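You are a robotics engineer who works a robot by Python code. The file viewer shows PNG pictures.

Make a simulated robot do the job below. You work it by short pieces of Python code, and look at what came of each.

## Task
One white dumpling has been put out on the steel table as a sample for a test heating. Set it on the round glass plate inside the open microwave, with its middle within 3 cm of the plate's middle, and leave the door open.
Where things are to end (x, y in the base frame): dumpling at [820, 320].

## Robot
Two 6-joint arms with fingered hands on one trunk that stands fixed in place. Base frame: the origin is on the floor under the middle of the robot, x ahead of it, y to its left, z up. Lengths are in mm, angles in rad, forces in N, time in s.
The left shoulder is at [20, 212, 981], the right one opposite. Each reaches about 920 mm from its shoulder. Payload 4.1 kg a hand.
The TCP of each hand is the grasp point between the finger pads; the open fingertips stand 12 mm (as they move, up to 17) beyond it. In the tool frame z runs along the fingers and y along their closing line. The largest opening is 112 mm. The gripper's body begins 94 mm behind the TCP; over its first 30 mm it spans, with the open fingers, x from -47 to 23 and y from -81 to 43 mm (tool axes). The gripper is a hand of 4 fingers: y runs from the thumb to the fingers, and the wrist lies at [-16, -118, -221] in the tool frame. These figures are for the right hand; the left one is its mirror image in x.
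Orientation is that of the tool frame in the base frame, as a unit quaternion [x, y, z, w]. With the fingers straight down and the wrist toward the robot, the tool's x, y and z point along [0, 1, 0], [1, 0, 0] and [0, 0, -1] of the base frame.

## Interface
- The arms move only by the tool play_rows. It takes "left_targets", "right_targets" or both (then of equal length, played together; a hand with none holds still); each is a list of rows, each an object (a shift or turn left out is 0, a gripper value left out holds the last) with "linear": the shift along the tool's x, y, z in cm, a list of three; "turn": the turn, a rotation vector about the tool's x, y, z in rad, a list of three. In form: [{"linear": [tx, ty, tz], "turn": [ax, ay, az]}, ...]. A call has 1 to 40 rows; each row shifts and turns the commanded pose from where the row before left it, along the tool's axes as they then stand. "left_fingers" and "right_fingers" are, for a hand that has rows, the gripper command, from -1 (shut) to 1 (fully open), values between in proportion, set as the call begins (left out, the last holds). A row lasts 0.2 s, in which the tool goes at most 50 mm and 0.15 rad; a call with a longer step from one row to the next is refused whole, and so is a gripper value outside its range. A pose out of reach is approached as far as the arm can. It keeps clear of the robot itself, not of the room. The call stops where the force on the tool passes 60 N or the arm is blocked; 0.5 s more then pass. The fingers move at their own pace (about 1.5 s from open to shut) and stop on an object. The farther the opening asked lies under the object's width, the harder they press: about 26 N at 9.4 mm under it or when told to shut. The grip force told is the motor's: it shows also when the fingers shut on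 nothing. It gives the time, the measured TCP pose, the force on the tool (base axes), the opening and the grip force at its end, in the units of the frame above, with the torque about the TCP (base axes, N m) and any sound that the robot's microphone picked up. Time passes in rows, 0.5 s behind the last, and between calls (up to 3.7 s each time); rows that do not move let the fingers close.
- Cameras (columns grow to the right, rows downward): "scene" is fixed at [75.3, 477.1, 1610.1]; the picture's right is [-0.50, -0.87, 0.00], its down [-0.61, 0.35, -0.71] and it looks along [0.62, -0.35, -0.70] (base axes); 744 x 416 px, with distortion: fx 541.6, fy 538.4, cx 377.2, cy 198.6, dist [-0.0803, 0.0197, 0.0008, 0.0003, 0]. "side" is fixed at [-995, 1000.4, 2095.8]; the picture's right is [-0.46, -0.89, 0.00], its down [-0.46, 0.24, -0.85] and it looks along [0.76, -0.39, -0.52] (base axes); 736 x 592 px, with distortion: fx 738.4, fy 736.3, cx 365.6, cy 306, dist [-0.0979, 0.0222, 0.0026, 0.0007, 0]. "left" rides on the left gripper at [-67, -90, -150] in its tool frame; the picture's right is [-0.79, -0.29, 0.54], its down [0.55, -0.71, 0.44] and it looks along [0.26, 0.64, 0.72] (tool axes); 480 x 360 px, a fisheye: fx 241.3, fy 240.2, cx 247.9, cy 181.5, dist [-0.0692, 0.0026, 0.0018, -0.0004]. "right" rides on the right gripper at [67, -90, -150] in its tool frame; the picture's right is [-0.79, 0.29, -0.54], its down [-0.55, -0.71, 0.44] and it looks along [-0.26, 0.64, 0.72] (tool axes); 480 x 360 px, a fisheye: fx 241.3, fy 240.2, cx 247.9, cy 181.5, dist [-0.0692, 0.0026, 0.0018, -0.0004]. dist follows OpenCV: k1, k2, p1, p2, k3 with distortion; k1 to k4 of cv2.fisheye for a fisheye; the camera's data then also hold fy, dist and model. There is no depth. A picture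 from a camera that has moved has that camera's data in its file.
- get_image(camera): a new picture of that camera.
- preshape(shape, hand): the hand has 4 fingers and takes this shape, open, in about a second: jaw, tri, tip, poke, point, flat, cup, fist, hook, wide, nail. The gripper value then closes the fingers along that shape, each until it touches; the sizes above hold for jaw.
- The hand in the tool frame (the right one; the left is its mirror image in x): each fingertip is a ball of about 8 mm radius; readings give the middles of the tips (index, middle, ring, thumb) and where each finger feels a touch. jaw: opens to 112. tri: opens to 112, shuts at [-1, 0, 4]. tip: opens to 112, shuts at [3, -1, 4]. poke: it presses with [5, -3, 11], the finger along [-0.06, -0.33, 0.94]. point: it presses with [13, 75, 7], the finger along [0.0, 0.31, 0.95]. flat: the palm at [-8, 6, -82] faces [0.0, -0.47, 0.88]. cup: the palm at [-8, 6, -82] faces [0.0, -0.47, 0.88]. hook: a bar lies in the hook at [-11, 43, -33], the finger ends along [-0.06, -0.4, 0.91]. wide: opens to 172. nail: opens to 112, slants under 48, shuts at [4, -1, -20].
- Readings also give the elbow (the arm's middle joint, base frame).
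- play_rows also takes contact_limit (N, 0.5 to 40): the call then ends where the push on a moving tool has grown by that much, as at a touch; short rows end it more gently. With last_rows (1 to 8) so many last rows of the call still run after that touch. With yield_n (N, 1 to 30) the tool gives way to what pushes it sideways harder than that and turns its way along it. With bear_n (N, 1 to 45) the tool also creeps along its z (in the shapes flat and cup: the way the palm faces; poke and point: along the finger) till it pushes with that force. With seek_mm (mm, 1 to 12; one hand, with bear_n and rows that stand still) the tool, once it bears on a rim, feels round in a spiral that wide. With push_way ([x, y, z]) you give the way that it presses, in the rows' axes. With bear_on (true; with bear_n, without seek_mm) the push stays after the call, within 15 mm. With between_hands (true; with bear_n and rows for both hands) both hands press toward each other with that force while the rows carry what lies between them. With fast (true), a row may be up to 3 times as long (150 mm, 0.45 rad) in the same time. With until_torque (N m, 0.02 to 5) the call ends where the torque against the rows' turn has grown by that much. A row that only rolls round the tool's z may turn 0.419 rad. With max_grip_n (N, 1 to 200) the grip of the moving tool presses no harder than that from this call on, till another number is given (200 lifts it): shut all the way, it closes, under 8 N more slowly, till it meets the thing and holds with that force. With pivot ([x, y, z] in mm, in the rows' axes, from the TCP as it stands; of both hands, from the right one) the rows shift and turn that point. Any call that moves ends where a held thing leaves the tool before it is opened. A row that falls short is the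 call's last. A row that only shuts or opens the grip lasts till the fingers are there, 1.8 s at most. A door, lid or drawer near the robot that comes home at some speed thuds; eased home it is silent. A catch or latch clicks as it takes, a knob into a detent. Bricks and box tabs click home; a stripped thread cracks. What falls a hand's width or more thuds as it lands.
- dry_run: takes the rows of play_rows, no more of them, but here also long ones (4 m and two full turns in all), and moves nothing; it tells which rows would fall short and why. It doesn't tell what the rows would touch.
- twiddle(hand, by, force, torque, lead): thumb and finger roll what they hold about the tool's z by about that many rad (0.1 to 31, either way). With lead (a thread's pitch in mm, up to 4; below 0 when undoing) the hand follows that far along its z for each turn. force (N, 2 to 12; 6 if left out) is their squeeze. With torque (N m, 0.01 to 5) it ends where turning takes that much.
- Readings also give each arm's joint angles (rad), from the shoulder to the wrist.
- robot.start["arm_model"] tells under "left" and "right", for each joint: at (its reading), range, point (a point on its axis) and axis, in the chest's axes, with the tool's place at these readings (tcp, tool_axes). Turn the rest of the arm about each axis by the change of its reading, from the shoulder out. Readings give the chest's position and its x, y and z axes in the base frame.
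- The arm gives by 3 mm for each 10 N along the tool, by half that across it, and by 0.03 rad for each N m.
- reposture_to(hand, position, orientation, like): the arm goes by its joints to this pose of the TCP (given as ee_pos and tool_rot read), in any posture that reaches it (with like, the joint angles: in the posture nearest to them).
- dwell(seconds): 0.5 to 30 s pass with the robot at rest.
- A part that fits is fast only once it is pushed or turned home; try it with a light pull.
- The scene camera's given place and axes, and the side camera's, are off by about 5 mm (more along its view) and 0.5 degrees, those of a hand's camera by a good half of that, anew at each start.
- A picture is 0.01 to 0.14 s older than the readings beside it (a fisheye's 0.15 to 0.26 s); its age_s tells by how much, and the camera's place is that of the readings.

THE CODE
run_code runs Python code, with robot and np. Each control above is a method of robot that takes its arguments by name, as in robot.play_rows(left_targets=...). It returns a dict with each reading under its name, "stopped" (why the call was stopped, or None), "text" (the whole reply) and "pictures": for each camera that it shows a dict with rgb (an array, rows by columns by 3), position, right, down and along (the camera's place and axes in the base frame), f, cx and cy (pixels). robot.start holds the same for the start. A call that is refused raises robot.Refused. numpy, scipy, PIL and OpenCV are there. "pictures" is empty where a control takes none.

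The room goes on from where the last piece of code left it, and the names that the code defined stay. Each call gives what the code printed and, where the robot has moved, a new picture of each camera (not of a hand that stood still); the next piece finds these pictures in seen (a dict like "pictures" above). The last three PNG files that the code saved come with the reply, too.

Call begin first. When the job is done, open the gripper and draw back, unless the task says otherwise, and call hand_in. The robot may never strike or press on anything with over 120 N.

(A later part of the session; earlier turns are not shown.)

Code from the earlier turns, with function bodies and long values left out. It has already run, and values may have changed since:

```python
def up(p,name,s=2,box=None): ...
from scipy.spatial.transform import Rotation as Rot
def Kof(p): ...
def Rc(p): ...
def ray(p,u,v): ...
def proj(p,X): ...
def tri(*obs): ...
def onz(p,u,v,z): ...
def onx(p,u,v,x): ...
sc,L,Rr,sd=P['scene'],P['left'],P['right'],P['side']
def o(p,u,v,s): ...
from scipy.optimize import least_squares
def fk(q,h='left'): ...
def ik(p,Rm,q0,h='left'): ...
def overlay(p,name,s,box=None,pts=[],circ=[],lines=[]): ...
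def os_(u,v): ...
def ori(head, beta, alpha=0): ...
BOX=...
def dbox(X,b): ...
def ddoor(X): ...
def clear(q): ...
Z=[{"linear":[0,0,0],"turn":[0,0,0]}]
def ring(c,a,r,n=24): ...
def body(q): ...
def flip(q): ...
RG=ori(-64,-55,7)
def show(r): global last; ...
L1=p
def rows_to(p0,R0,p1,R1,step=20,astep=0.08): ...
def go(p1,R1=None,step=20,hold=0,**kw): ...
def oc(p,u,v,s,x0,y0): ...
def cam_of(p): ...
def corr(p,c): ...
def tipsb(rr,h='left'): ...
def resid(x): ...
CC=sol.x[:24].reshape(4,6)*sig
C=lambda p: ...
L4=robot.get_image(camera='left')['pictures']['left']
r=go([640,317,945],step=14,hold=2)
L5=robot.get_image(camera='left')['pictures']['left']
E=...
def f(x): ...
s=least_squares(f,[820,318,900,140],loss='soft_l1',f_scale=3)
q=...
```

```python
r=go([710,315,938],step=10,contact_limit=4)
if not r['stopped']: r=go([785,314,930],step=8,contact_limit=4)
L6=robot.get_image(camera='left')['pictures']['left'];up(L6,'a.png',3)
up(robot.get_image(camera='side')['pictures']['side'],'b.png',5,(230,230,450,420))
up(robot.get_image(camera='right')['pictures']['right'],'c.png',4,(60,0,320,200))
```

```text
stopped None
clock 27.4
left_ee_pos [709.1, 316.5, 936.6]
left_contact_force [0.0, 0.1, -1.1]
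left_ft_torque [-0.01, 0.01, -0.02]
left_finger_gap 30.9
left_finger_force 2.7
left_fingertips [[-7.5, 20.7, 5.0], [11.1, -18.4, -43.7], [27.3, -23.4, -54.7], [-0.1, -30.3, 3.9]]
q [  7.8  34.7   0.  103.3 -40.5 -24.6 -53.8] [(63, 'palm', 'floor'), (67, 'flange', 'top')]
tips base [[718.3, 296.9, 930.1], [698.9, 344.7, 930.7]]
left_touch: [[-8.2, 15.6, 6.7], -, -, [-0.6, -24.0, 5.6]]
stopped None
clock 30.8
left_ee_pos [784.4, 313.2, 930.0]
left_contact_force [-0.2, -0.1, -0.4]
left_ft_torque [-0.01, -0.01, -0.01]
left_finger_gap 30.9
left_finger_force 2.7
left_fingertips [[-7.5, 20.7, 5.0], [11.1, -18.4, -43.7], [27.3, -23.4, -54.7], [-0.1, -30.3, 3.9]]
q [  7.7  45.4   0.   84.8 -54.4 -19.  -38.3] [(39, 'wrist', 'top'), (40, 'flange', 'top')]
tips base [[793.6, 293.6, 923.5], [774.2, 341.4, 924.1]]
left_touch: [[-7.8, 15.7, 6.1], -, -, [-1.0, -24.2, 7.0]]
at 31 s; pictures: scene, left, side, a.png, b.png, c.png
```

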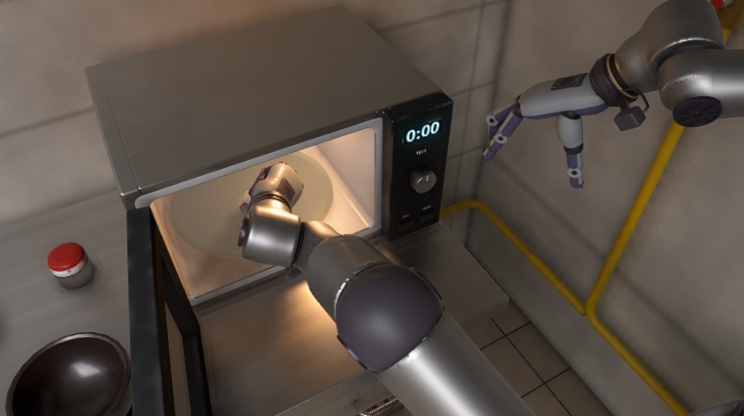

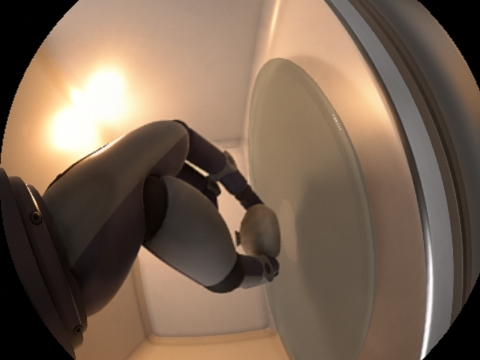

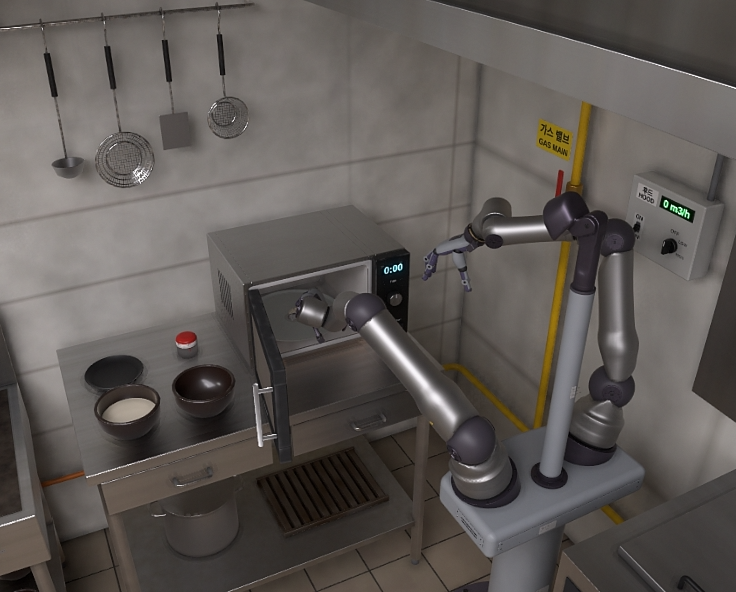

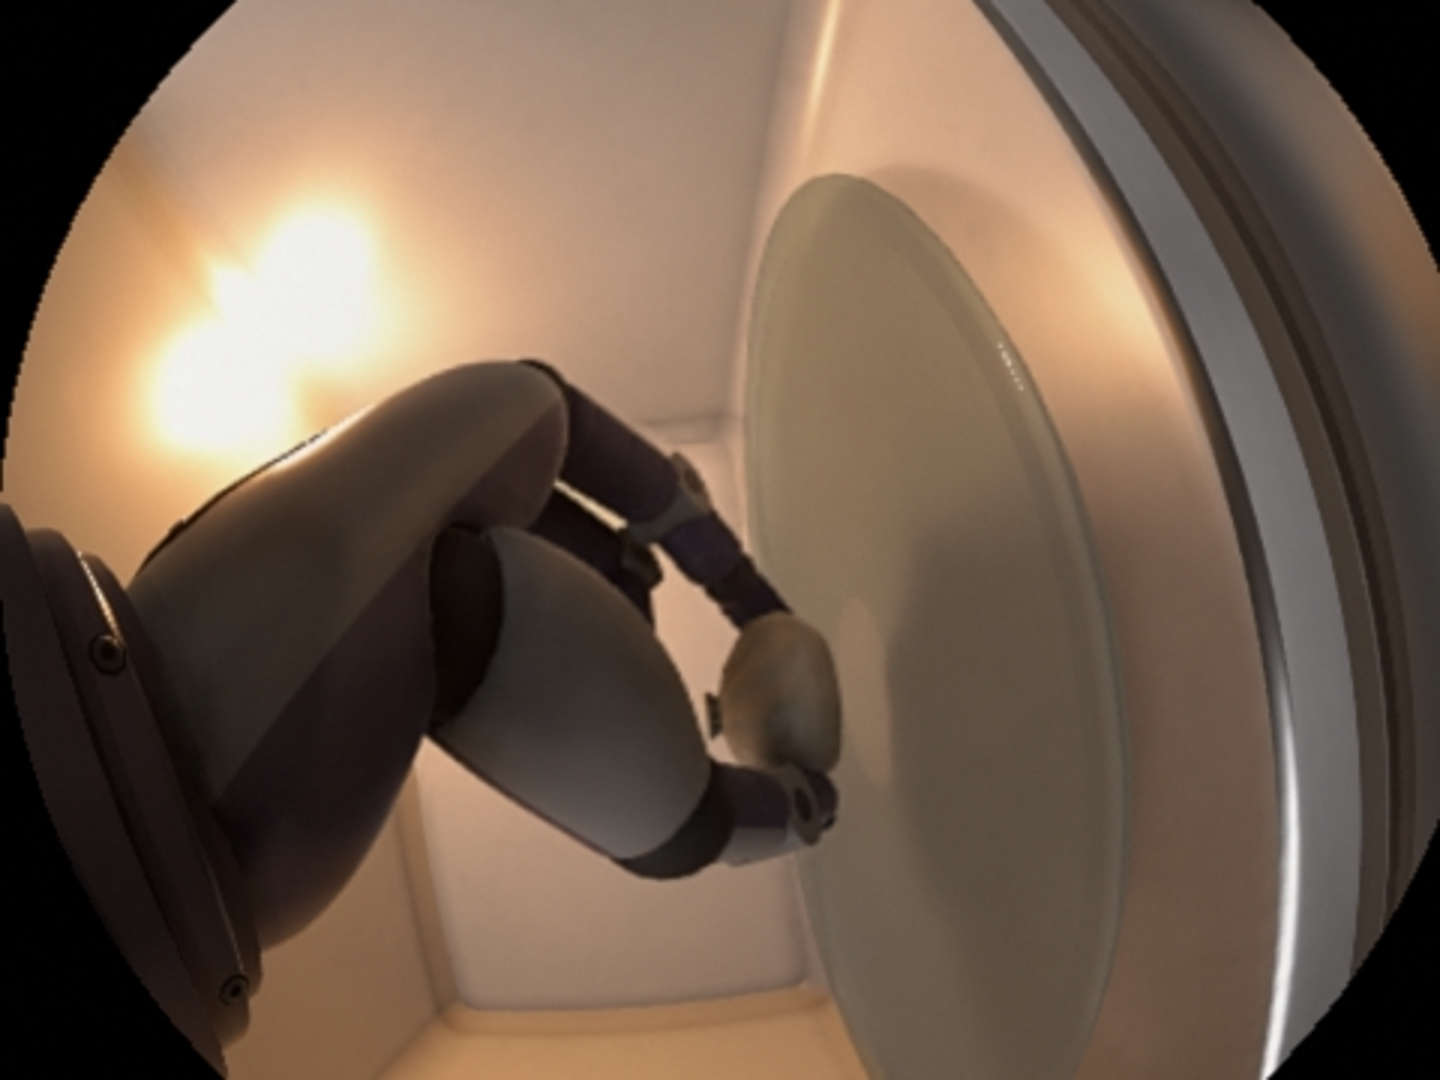

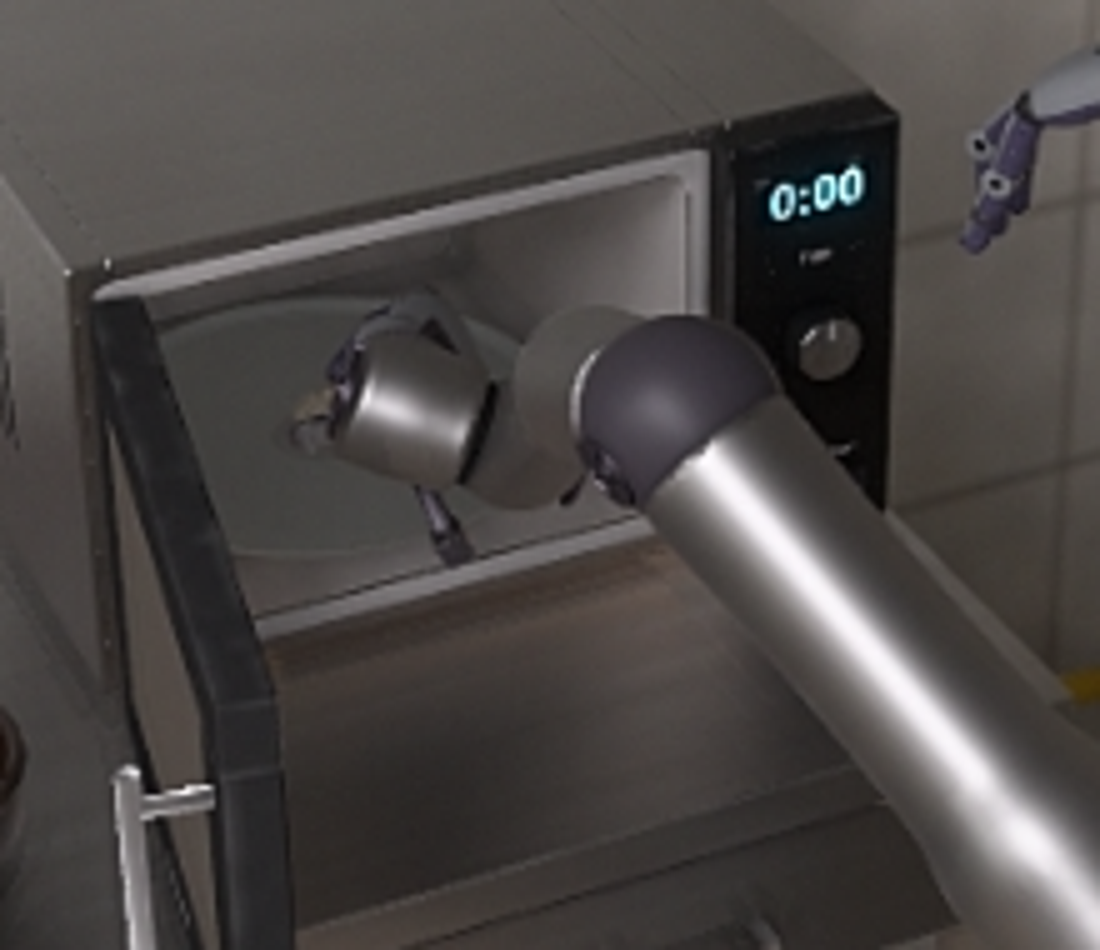

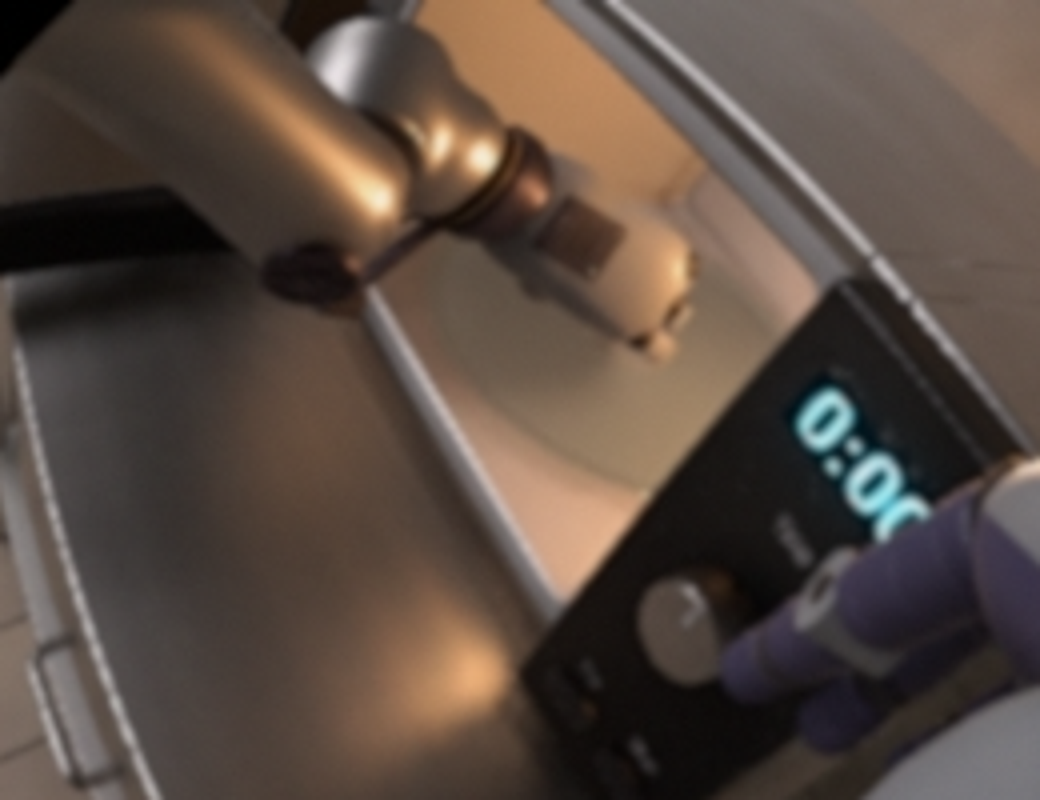

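```python
print('hub',tri(o(C(L6),864,690,3),o(C(sc),506,402,2),o(C(L),1053,123,3),o(C(L1),843,630,3)))
r=go([820,314,925],step=5,contact_limit=3)
if not r['stopped']: r=go([820,314,913],step=1.5,contact_limit=1.5)
r=robot.dwell(seconds=0.8);show(r)
L7=robot.get_image(camera='left')['pictures']['left'];up(L7,'a.png',6,(190,140,350,320))
```

```text
hub (array([817.8, 315.5, 891. ]), array([1.6, 2.2, 1.4, 1.5]))
stopped None
clock 32.9
left_ee_pos [820.2, 313.1, 925.7]
left_contact_force [0.4, -0.6, -0.4]
left_ft_torque [-0.01, -0.01, 0.01]
left_finger_gap 30.9
left_finger_force 2.7
left_fingertips [[-7.5, 20.7, 5.0], [11.1, -18.4, -43.7], [27.3, -23.4, -54.7], [-0.1, -30.3, 3.9]]
q [  8.6  51.6   0.   74.2 -67.  -17.9 -25.5] [(18, 'wrist', 'top'), (33, 'flange', 'top')]
tips base [[829.5, 293.5, 919.4], [809.9, 341.2, 919.5]]
left_touch: [[-8.4, 16.1, 6.9], -, -, [-0.3, -23.7, 5.6]]
stopped stopped in row 6 (left hand): the force on the tool changed by as much as was asked; the commanded pose now lies on the row's line, as far along as the tool got
clock 34.7
left_ee_pos [819.6, 312.7, 919.9]
left_contact_force [0.3, -0.3, 1.6]
left_ft_torque [-0.04, 0.0, 0.03]
left_finger_gap 30.8
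left_finger_force 2.5
left_fingertips [[-7.5, 20.7, 5.0], [11.1, -18.4, -43.7], [27.3, -23.4, -54.7], [-0.1, -30.3, 3.9]]
q [  8.6  51.8   0.   74.7 -64.1 -18.2 -28.9] [(24, 'wrist', 'top'), (33, 'cam', 'floor')]
tips base [[828.9, 293.2, 913.5], [809.4, 340.8, 913.8]]
left_touch: [[-8.2, 16.5, 5.9], -, -, [0.2, -23.6, 5.6]]
stopped None
clock 35.5
left_ee_pos [820.5, 314.9, 919.9]
left_contact_force [-0.1, 0.2, 0.6]
left_ft_torque [-0.02, -0.02, 0.01]
left_finger_gap 30.8
left_finger_force 2.5
left_fingertips [[-7.5, 20.7, 5.0], [11.1, -18.4, -43.7], [27.3, -23.4, -54.7], [-0.1, -30.3, 3.9]]
q [  8.7  51.9   0.   74.5 -64.7 -18.3 -28.3] [(24, 'wrist', 'top'), (32, 'cam', 'floor')]
tips base [[829.8, 295.4, 913.5], [810.3, 343.0, 913.8]]
left_touch: [[-7.3, 15.5, 5.8], -, -, [-0.4, -24.3, 5.6]]
at 35 s; pictures: scene, left, side, a.png
```

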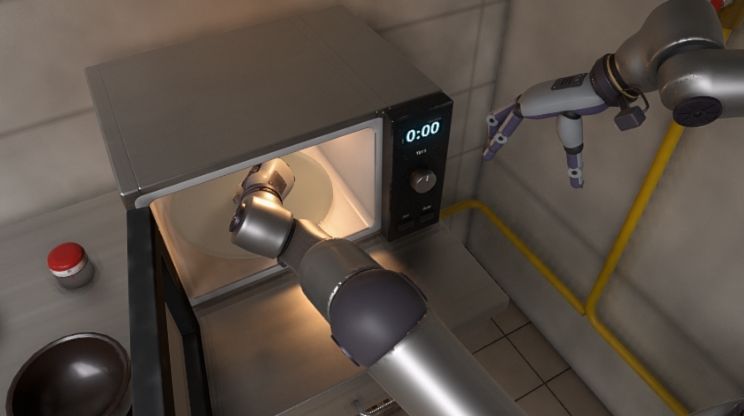

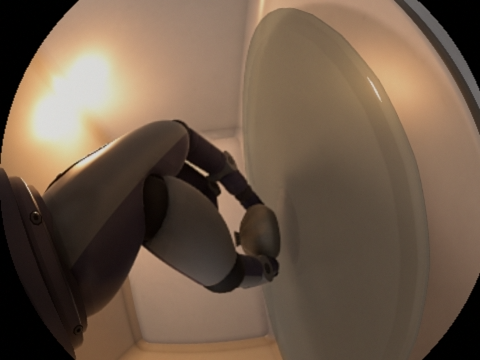

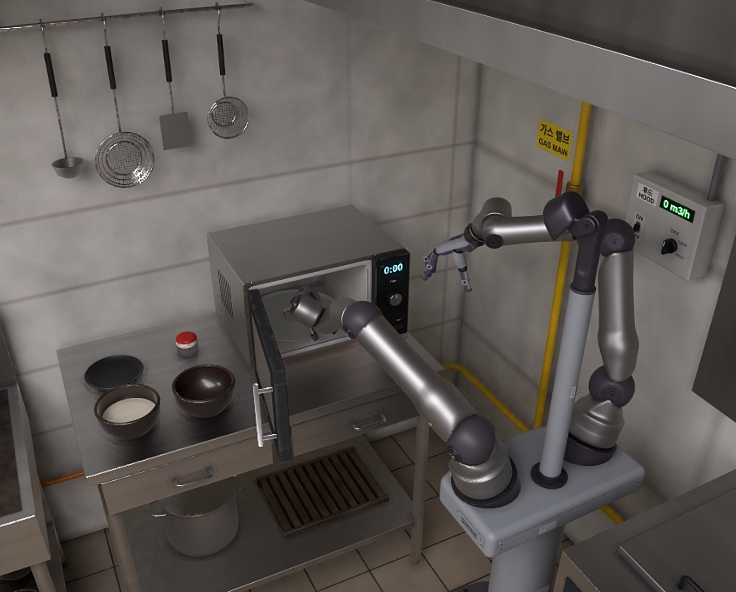

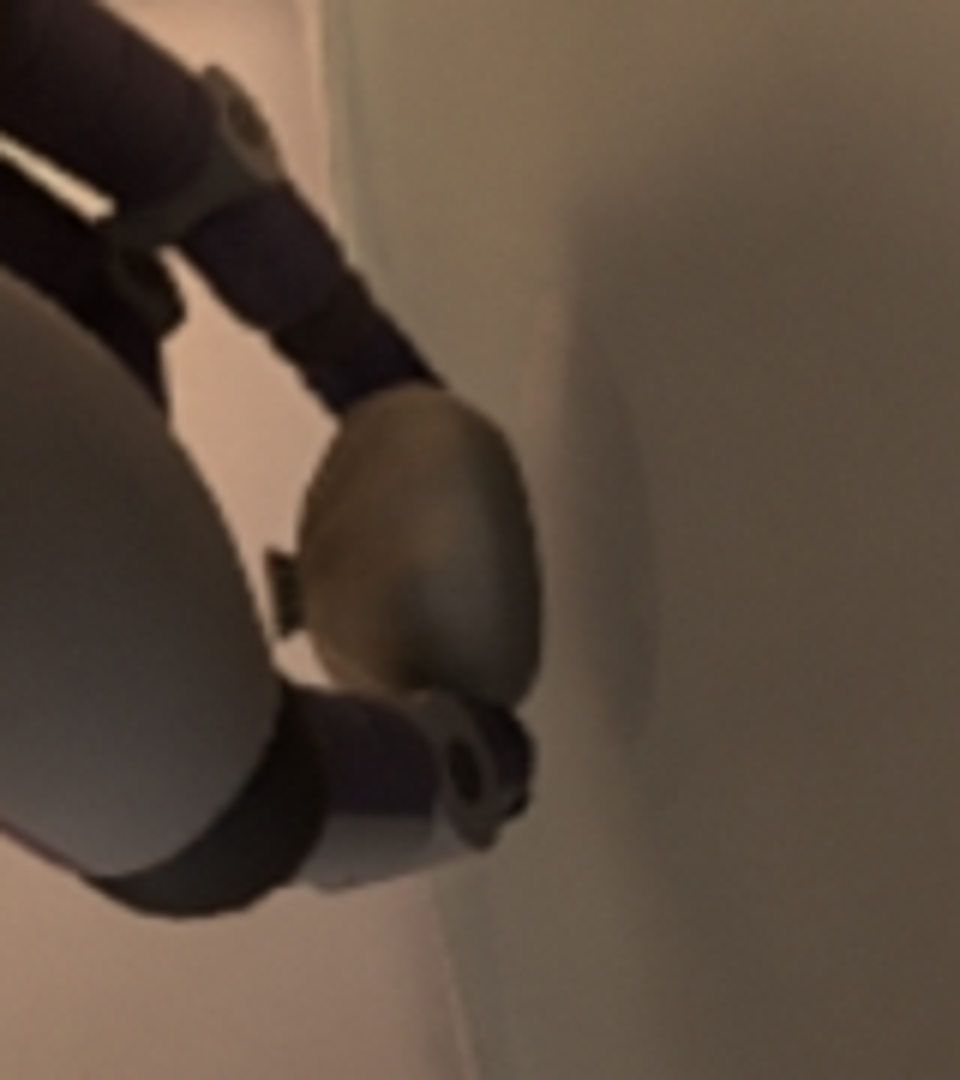

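```python
def shift(d,n=1):
    R0=Rot.from_quat(last['left_tool_rot']).as_matrix()
    return [{'linear':(R0.T@np.array(d,float)/n/10).tolist(),'turn':[0,0,0]}]*n
r=robot.play_rows(left_targets=shift([0,0,-1.2])+Z*4);show(r)
r=robot.dwell(seconds=1);show(r)
```

```text
stopped None
clock 36.5
left_ee_pos [819.8, 313.5, 918.6]
left_contact_force [1.0, 0.0, 2.0]
left_ft_torque [-0.08, -0.03, -0.03]
left_finger_gap 30.8
left_finger_force 2.6
left_fingertips [[-7.5, 20.7, 5.0], [11.1, -18.4, -43.7], [27.3, -23.4, -54.7], [1.3, -30.0, 3.7]]
q [  8.7  51.9   0.   74.6 -64.3 -18.3 -28.7] [(25, 'wrist', 'top'), (32, 'cam', 'floor')]
tips base [[829.1, 294.0, 912.2], [810.2, 341.8, 913.8]]
left_touch: [[-7.8, 16.5, 5.6], -, -, [0.1, -24.0, 5.9]]
stopped None
clock 37.5
left_ee_pos [819.7, 313.5, 918.5]
left_contact_force [-0.7, 0.5, 2.0]
left_ft_torque [-0.05, -0.02, 0.0]
left_finger_gap 30.8
left_finger_force 2.2
left_fingertips [[-7.5, 20.7, 5.0], [11.1, -18.4, -43.7], [27.3, -23.4, -54.7], [1.3, -30.0, 3.7]]
q [  8.7  51.9   0.   74.6 -64.3 -18.3 -28.7] [(25, 'wrist', 'top'), (32, 'cam', 'floor')]
tips base [[829.0, 294.0, 912.1], [810.1, 341.8, 913.7]]
left_touch: [[-7.7, 15.8, 5.0], -, -, [0.2, -23.8, 5.9]]
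at 38 s; pictures: scene, side
```

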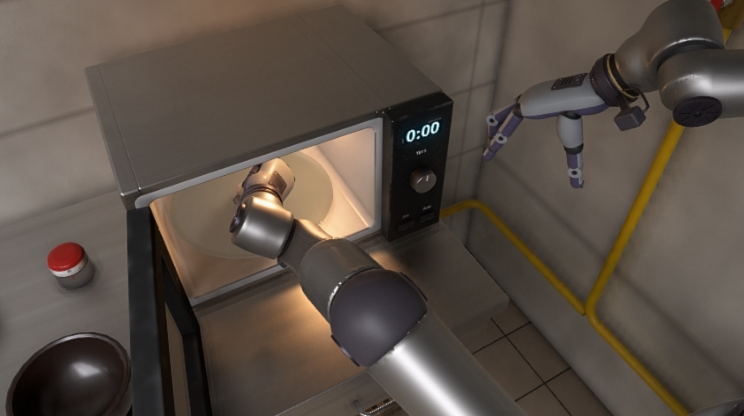

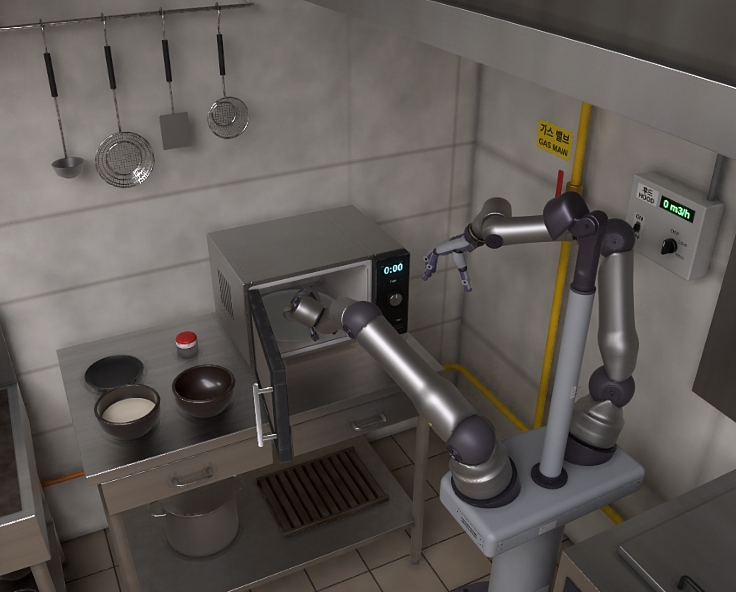

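```python
r=robot.play_rows(left_targets=shift([0,0,1.5])+Z);show(r)
r=robot.play_rows(left_targets=Z*3,left_fingers=0.05);show(r)
r=robot.play_rows(left_targets=shift([0,0,5],2)+Z*2,left_fingers=0.4);show(r)
L8=robot.get_image(camera='left')['pictures']['left'];up(L8,'a.png',6,(190,140,350,320))
```

```text
stopped None
clock 38.0
left_ee_pos [818.1, 314.6, 919.0]
left_contact_force [-1.4, 0.7, 1.0]
left_ft_torque [0.01, -0.02, 0.0]
left_finger_gap 30.8
left_finger_force 2.5
left_fingertips [[-7.5, 20.7, 5.0], [11.1, -18.4, -43.7], [27.3, -23.4, -54.7], [0.0, -30.0, 4.1]]
q [  8.7  51.6   0.   74.9 -64.3 -18.3 -28.8] [(24, 'wrist', 'top'), (34, 'cam', 'floor')]
tips base [[827.4, 295.1, 912.6], [808.2, 342.6, 912.9]]
left_touch: [[-8.8, 14.9, 6.2], -, -, [-0.4, -23.7, 6.0]]
stopped None
clock 39.8
left_ee_pos [818.2, 314.8, 919.3]
left_contact_force [-0.3, -0.2, 0.6]
left_ft_torque [0.01, 0.03, 0.01]
left_finger_gap 59.9
left_finger_force 0.0
left_fingertips [[-8.6, 35.9, 5.6], [11.0, -15.4, -35.1], [26.7, -20.5, -45.8], [0.2, -39.4, 3.4]]
q [  8.7  51.6   0.   74.9 -64.3 -18.3 -28.7] [(24, 'wrist', 'top'), (34, 'cam', 'floor')]
tips base [[834.1, 281.5, 913.6], [803.8, 351.0, 912.6]]
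stopped None
clock 40.7
left_ee_pos [820.9, 314.4, 926.1]
left_contact_force [-0.1, -0.3, 0.0]
left_ft_torque [0.01, 0.02, 0.03]
left_finger_gap 77.2
left_finger_force 0.0
left_fingertips [[-9.9, 45.6, 4.6], [11.0, -15.4, -35.1], [26.7, -20.5, -45.8], [-0.1, -48.5, 3.1]]
q [  8.7  51.4   0.   74.3 -66.5 -18.  -26.5] [(18, 'wrist', 'top'), (32, 'flange', 'top')]
tips base [[839.6, 271.7, 921.1], [802.2, 358.5, 918.2]]
at 41 s; pictures: scene, left, side, a.png
```

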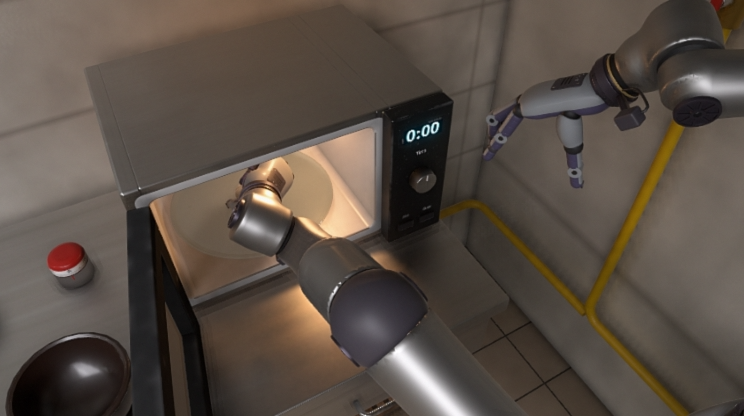

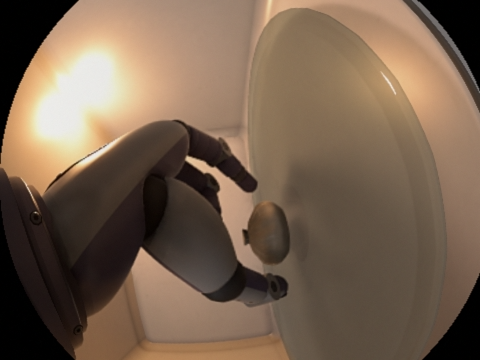

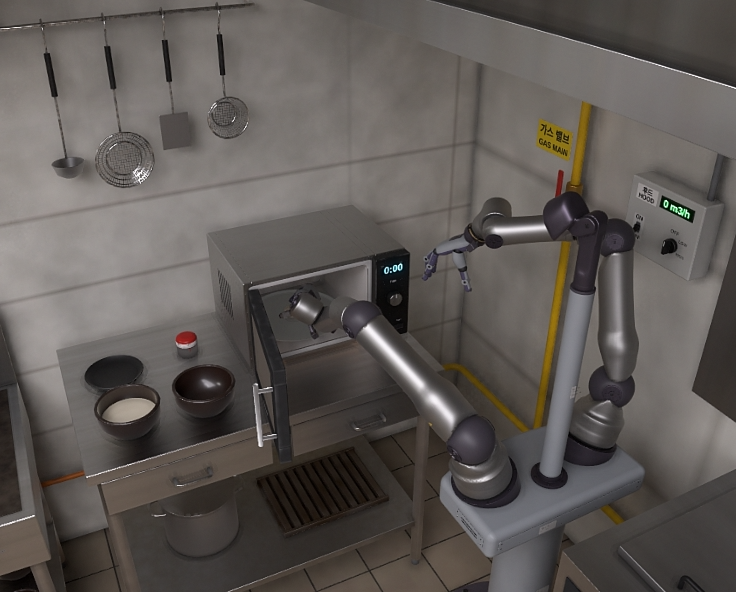

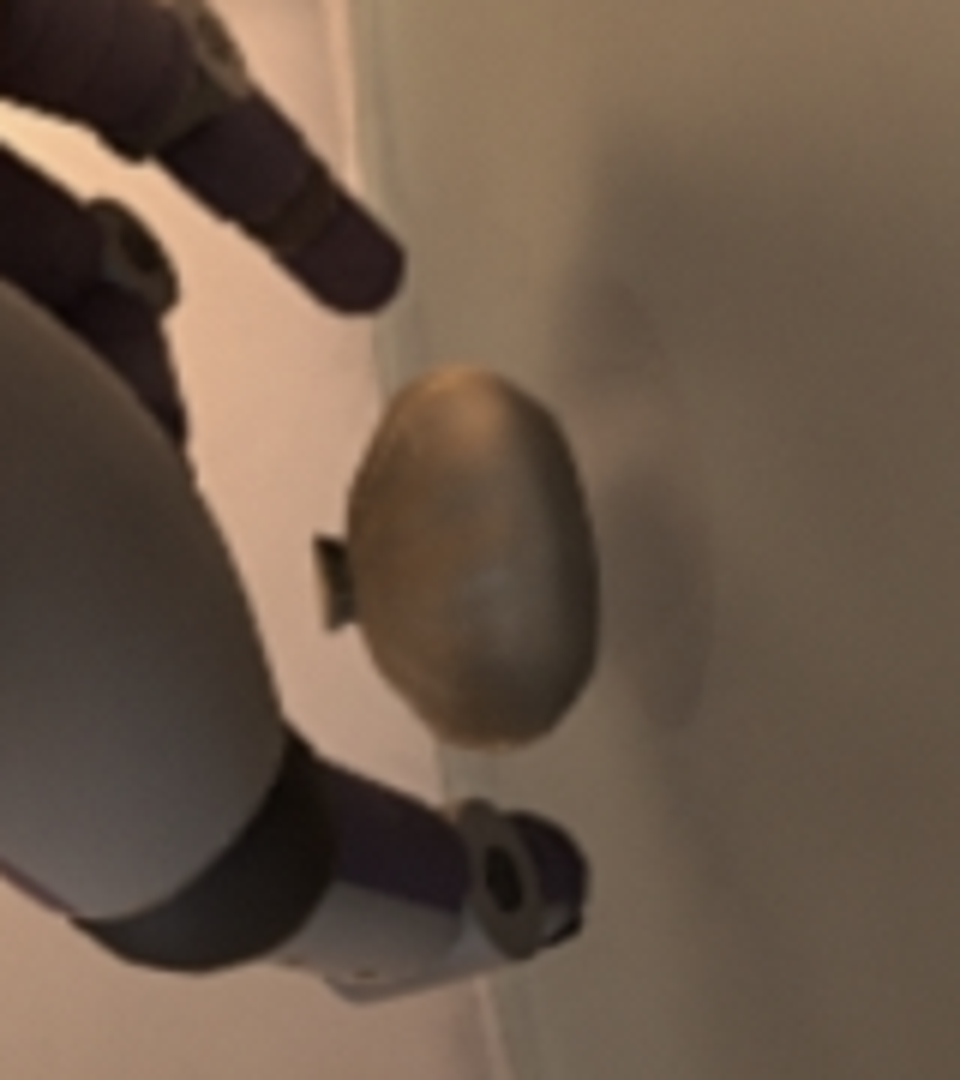

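```python
r=go([780,300,934],step=6,contact_limit=4)
if not r['stopped']: r=go([690,300,948],step=15)
if not r['stopped']: r=go([540,290,985],step=20,hold=2)
L9=robot.get_image(camera='left')['pictures']['left'];up(L9,'a.png',3)
s9=robot.get_image(camera='scene')['pictures']['scene'];up(s9,'b.png',5,(130,110,400,320))
R9=robot.get_image(camera='right')['pictures']['right'];up(R9,'c.png',6,(130,20,290,150))
```

```text
stopped None
clock 43.0
left_ee_pos [780.2, 298.7, 934.2]
left_contact_force [-0.6, 0.2, 0.6]
left_ft_torque [-0.02, 0.02, 0.01]
left_finger_gap 77.3
left_finger_force 0.0
left_fingertips [[-9.9, 45.6, 4.6], [11.0, -15.4, -35.1], [26.7, -20.5, -45.8], [-0.1, -48.5, 3.1]]
q [  5.7  44.3   0.   86.6 -47.8 -18.5 -44.3] [(39, 'flange', 'top'), (43, 'wrist', 'top')]
tips base [[798.9, 256.0, 928.9], [761.4, 342.9, 926.6]]
stopped None
clock 44.8
left_ee_pos [691.5, 300.6, 946.7]
left_contact_force [0.1, -0.6, 0.0]
left_ft_torque [0.05, 0.02, 0.02]
left_finger_gap 77.3
left_finger_force 0.1
left_fingertips [[-9.9, 45.6, 4.6], [11.0, -15.4, -35.1], [26.7, -20.5, -45.8], [-0.1, -48.5, 3.1]]
q [  5.4  31.6   0.  107.5 -34.  -24.4 -58.6] [(63, 'palm', 'top'), (70, 'palm', 'right')]
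tips base [[710.2, 257.9, 941.5], [672.7, 344.8, 939.1]]
stopped None
clock 46.9
left_ee_pos [538.0, 290.9, 985.4]
left_contact_force [-0.3, 0.4, -0.9]
left_ft_torque [-0.01, 0.01, -0.01]
left_finger_gap 77.3
left_finger_force 0.1
left_fingertips [[-9.9, 45.6, 4.6], [11.0, -15.4, -35.1], [26.7, -20.5, -45.8], [-0.1, -48.5, 3.1]]
q [  2.7   9.6   0.  135.7 -23.1 -29.1 -68.3] [(112, 'palm', 'panel'), (126, 'palm', 'top')]
tips base [[556.7, 248.2, 980.2], [519.1, 335.0, 977.7]]
at 47 s; pictures: scene, left, side, a.png, b.png, c.png
```

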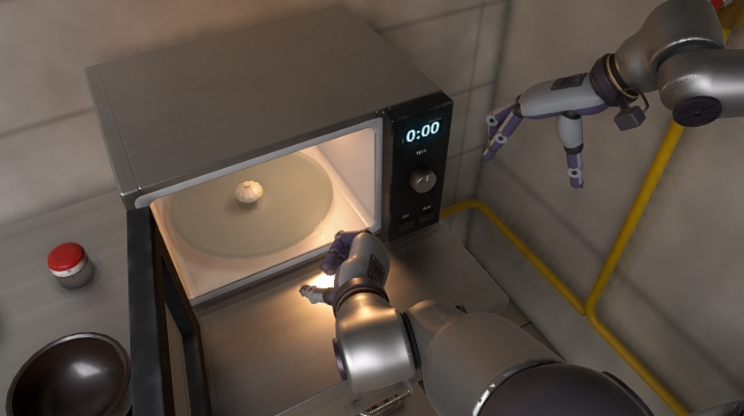

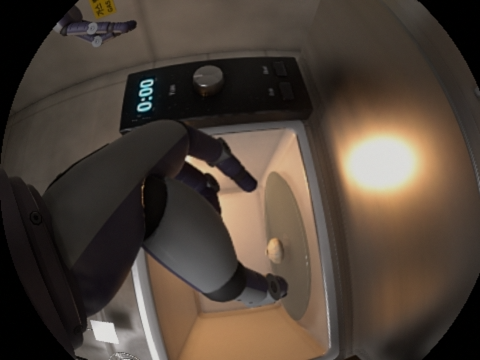

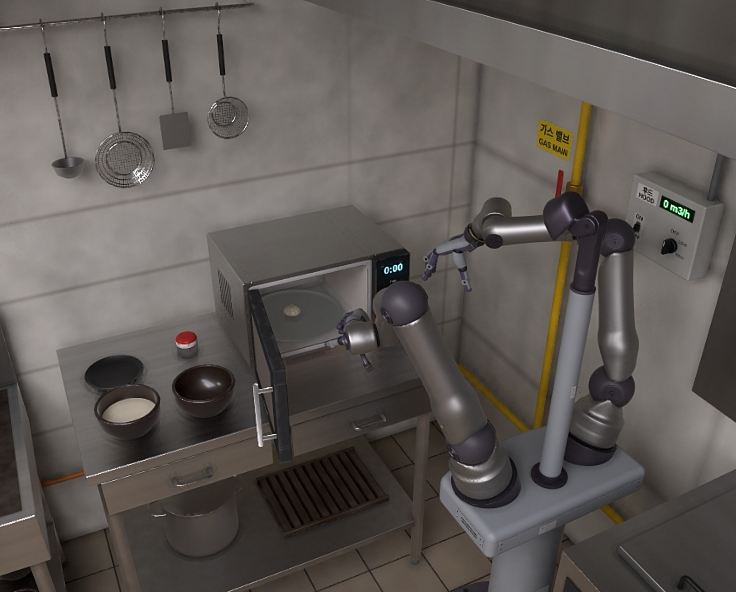

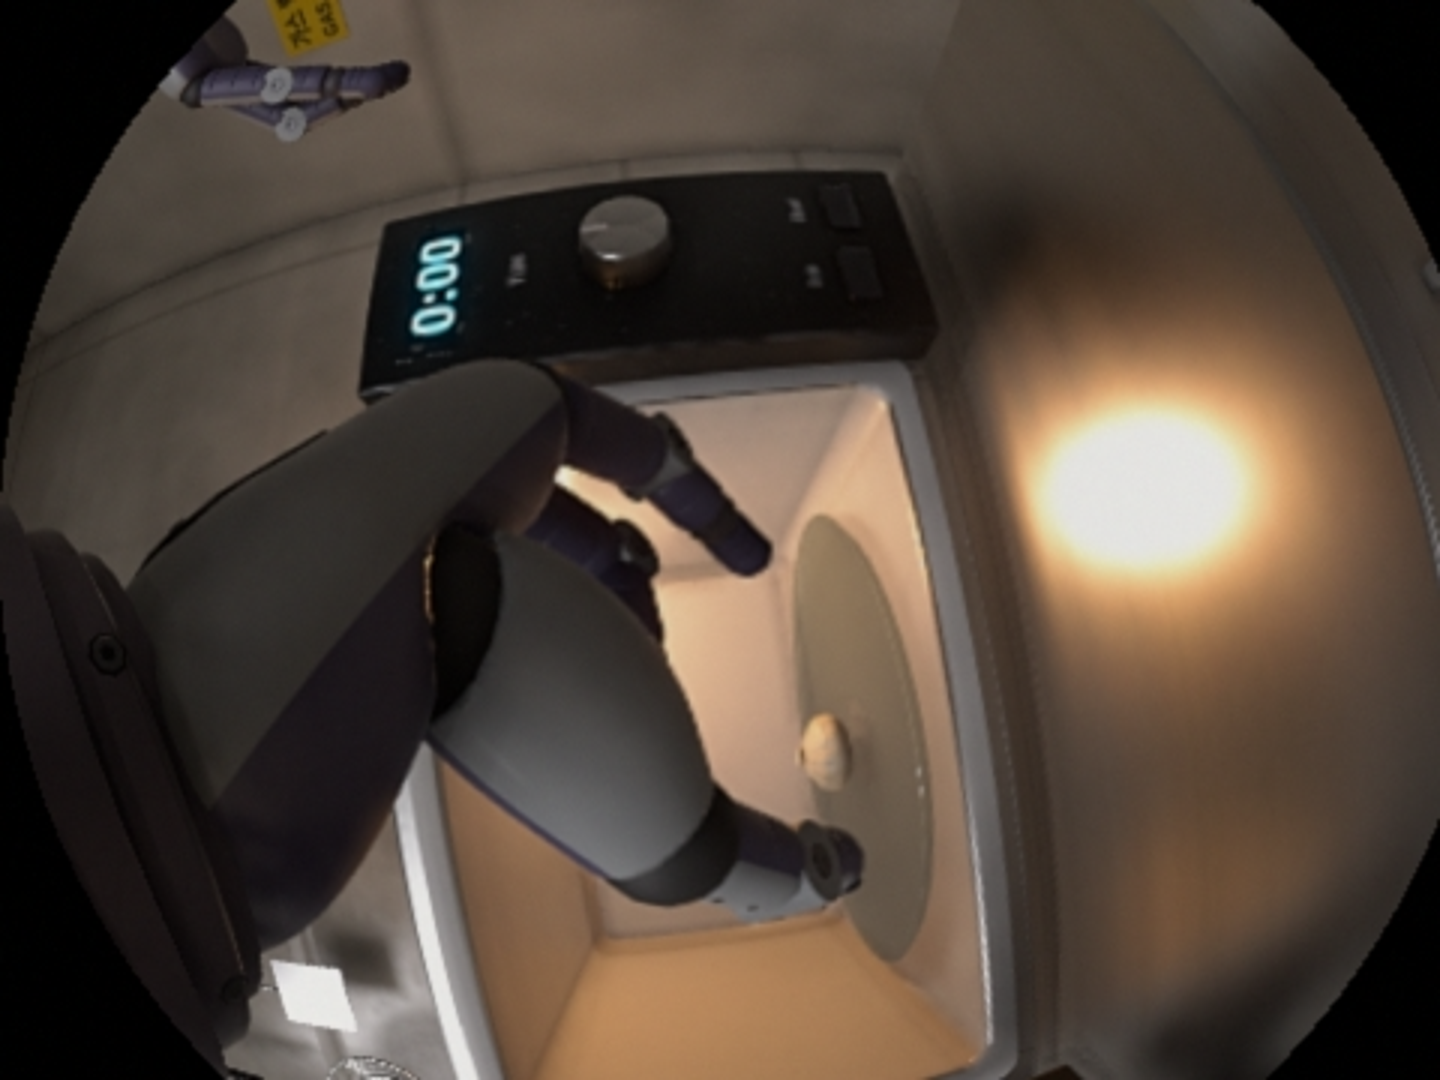

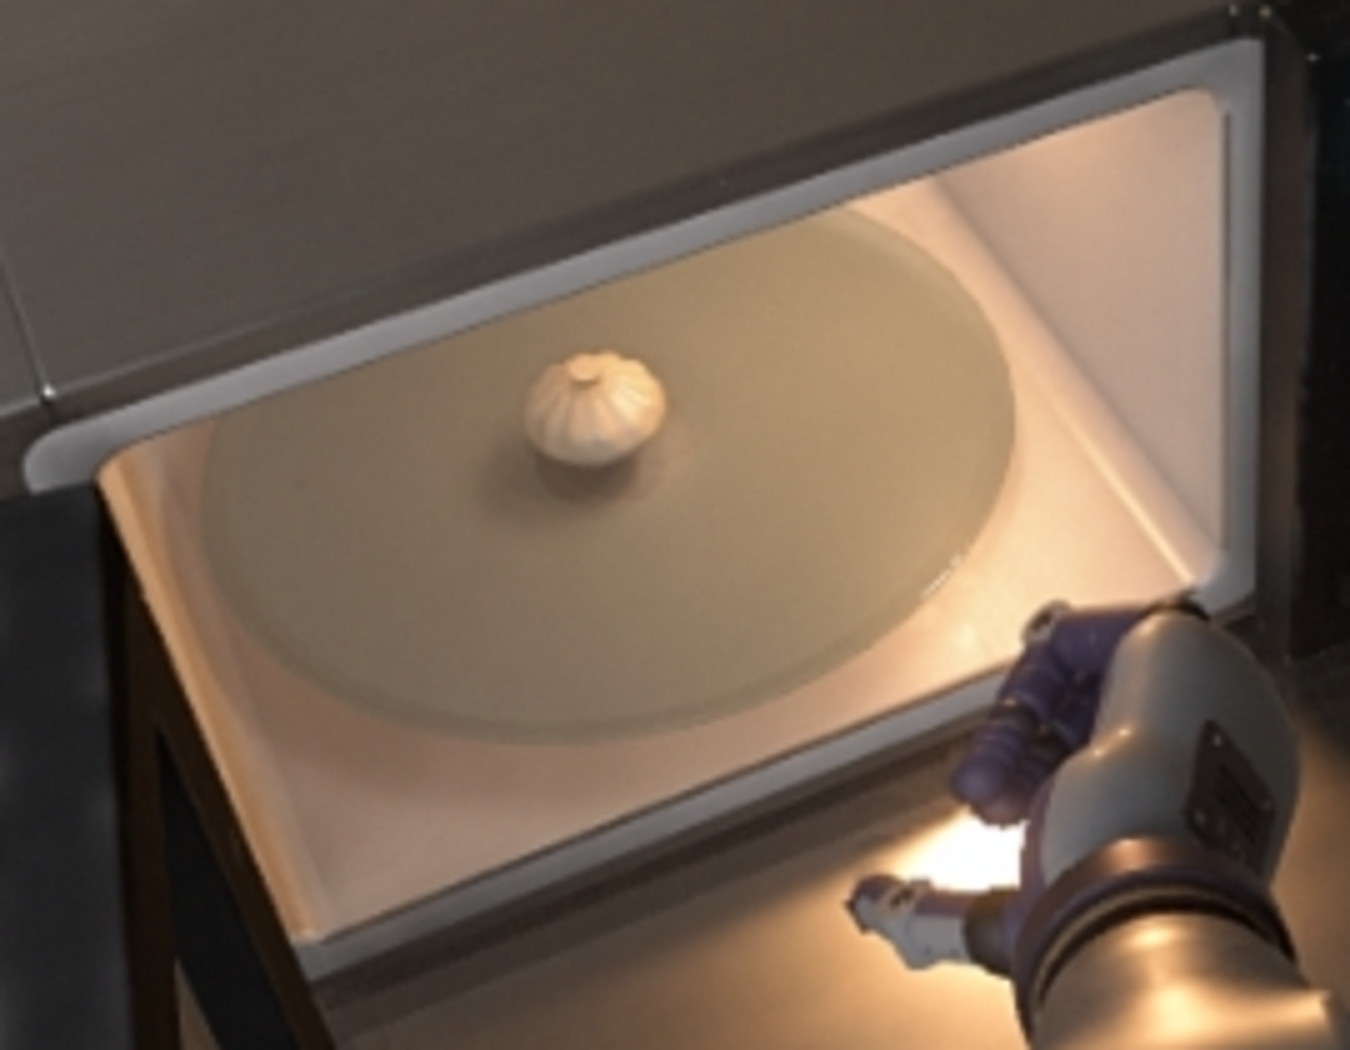

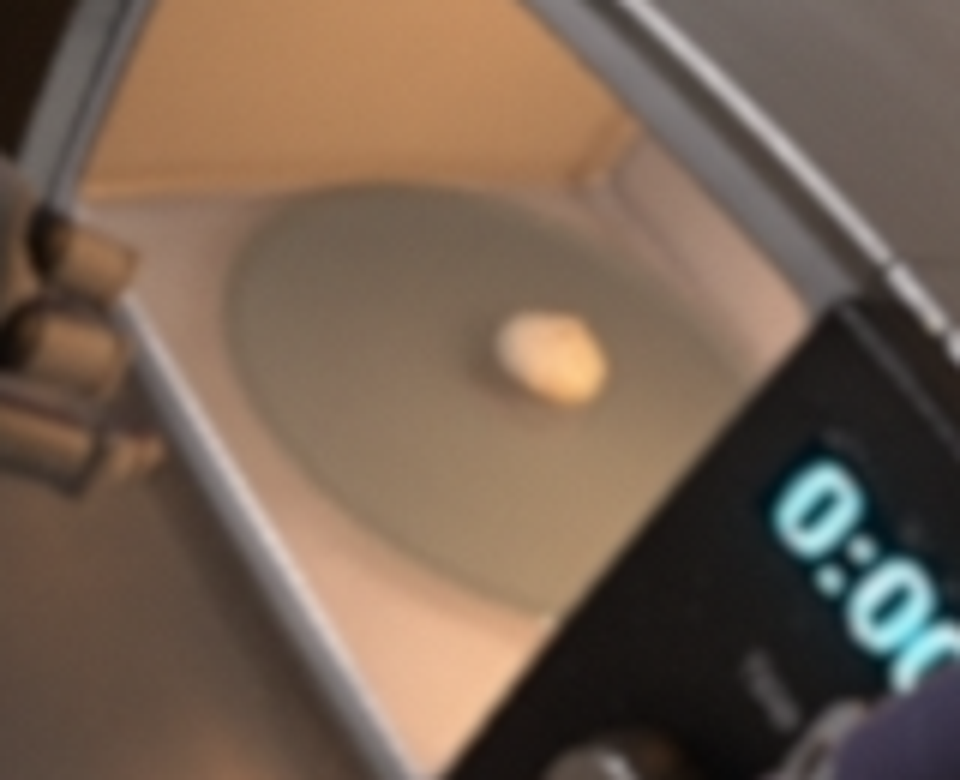

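```python
X,e=tri(o(C(L9),828,752,3),oc(C(s9),596,410,5,130,110),oc(corr(R9,CC[3]),552,358,6,130,20));print('dumpling',X,e,'off',np.linalg.norm(X[:2]-[820,320]))
r=go([490,300,1030],step=15,hold=2,left_fingers=1)
```

```text
dumpling [820.7 319.  913.3] [2.  1.4 1.1] off 1.2624304221485279
stopped None
clock 48.4
left_ee_pos [490.4, 297.6, 1031.2]
left_contact_force [0.7, -0.4, 0.2]
left_ft_torque [-0.03, -0.01, -0.03]
left_finger_gap 104.7
left_finger_force 0.1
left_fingertips [[-12.7, 61.3, 3.9], [11.0, -15.4, -35.1], [26.7, -20.5, -45.8], [-0.5, -63.6, 1.9]]
q [  2.   -2.4   0.  140.3 -28.5 -22.7 -61.7] [(153, 'palm', 'panel'), (161, 'wrist', 'door')]
tips base [[514.1, 239.7, 1026.5], [464.0, 354.7, 1021.5]]
at 48 s; pictures: scene, left, side
```

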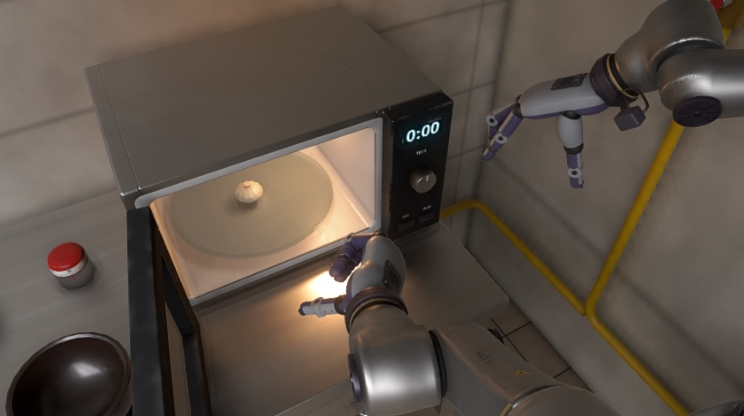

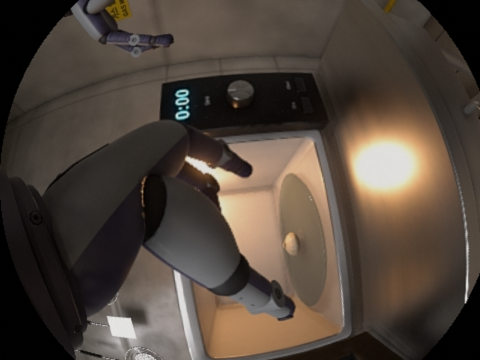

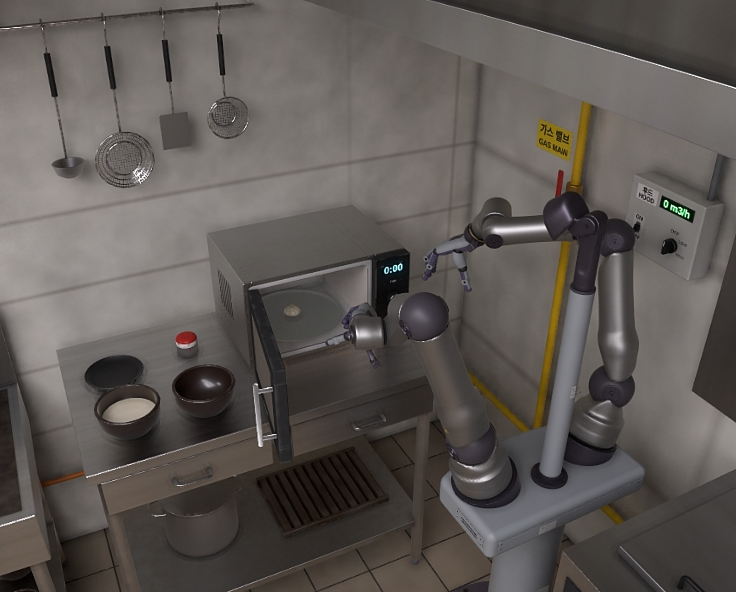

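Request:
hand_in()

```text
Handed in.
```

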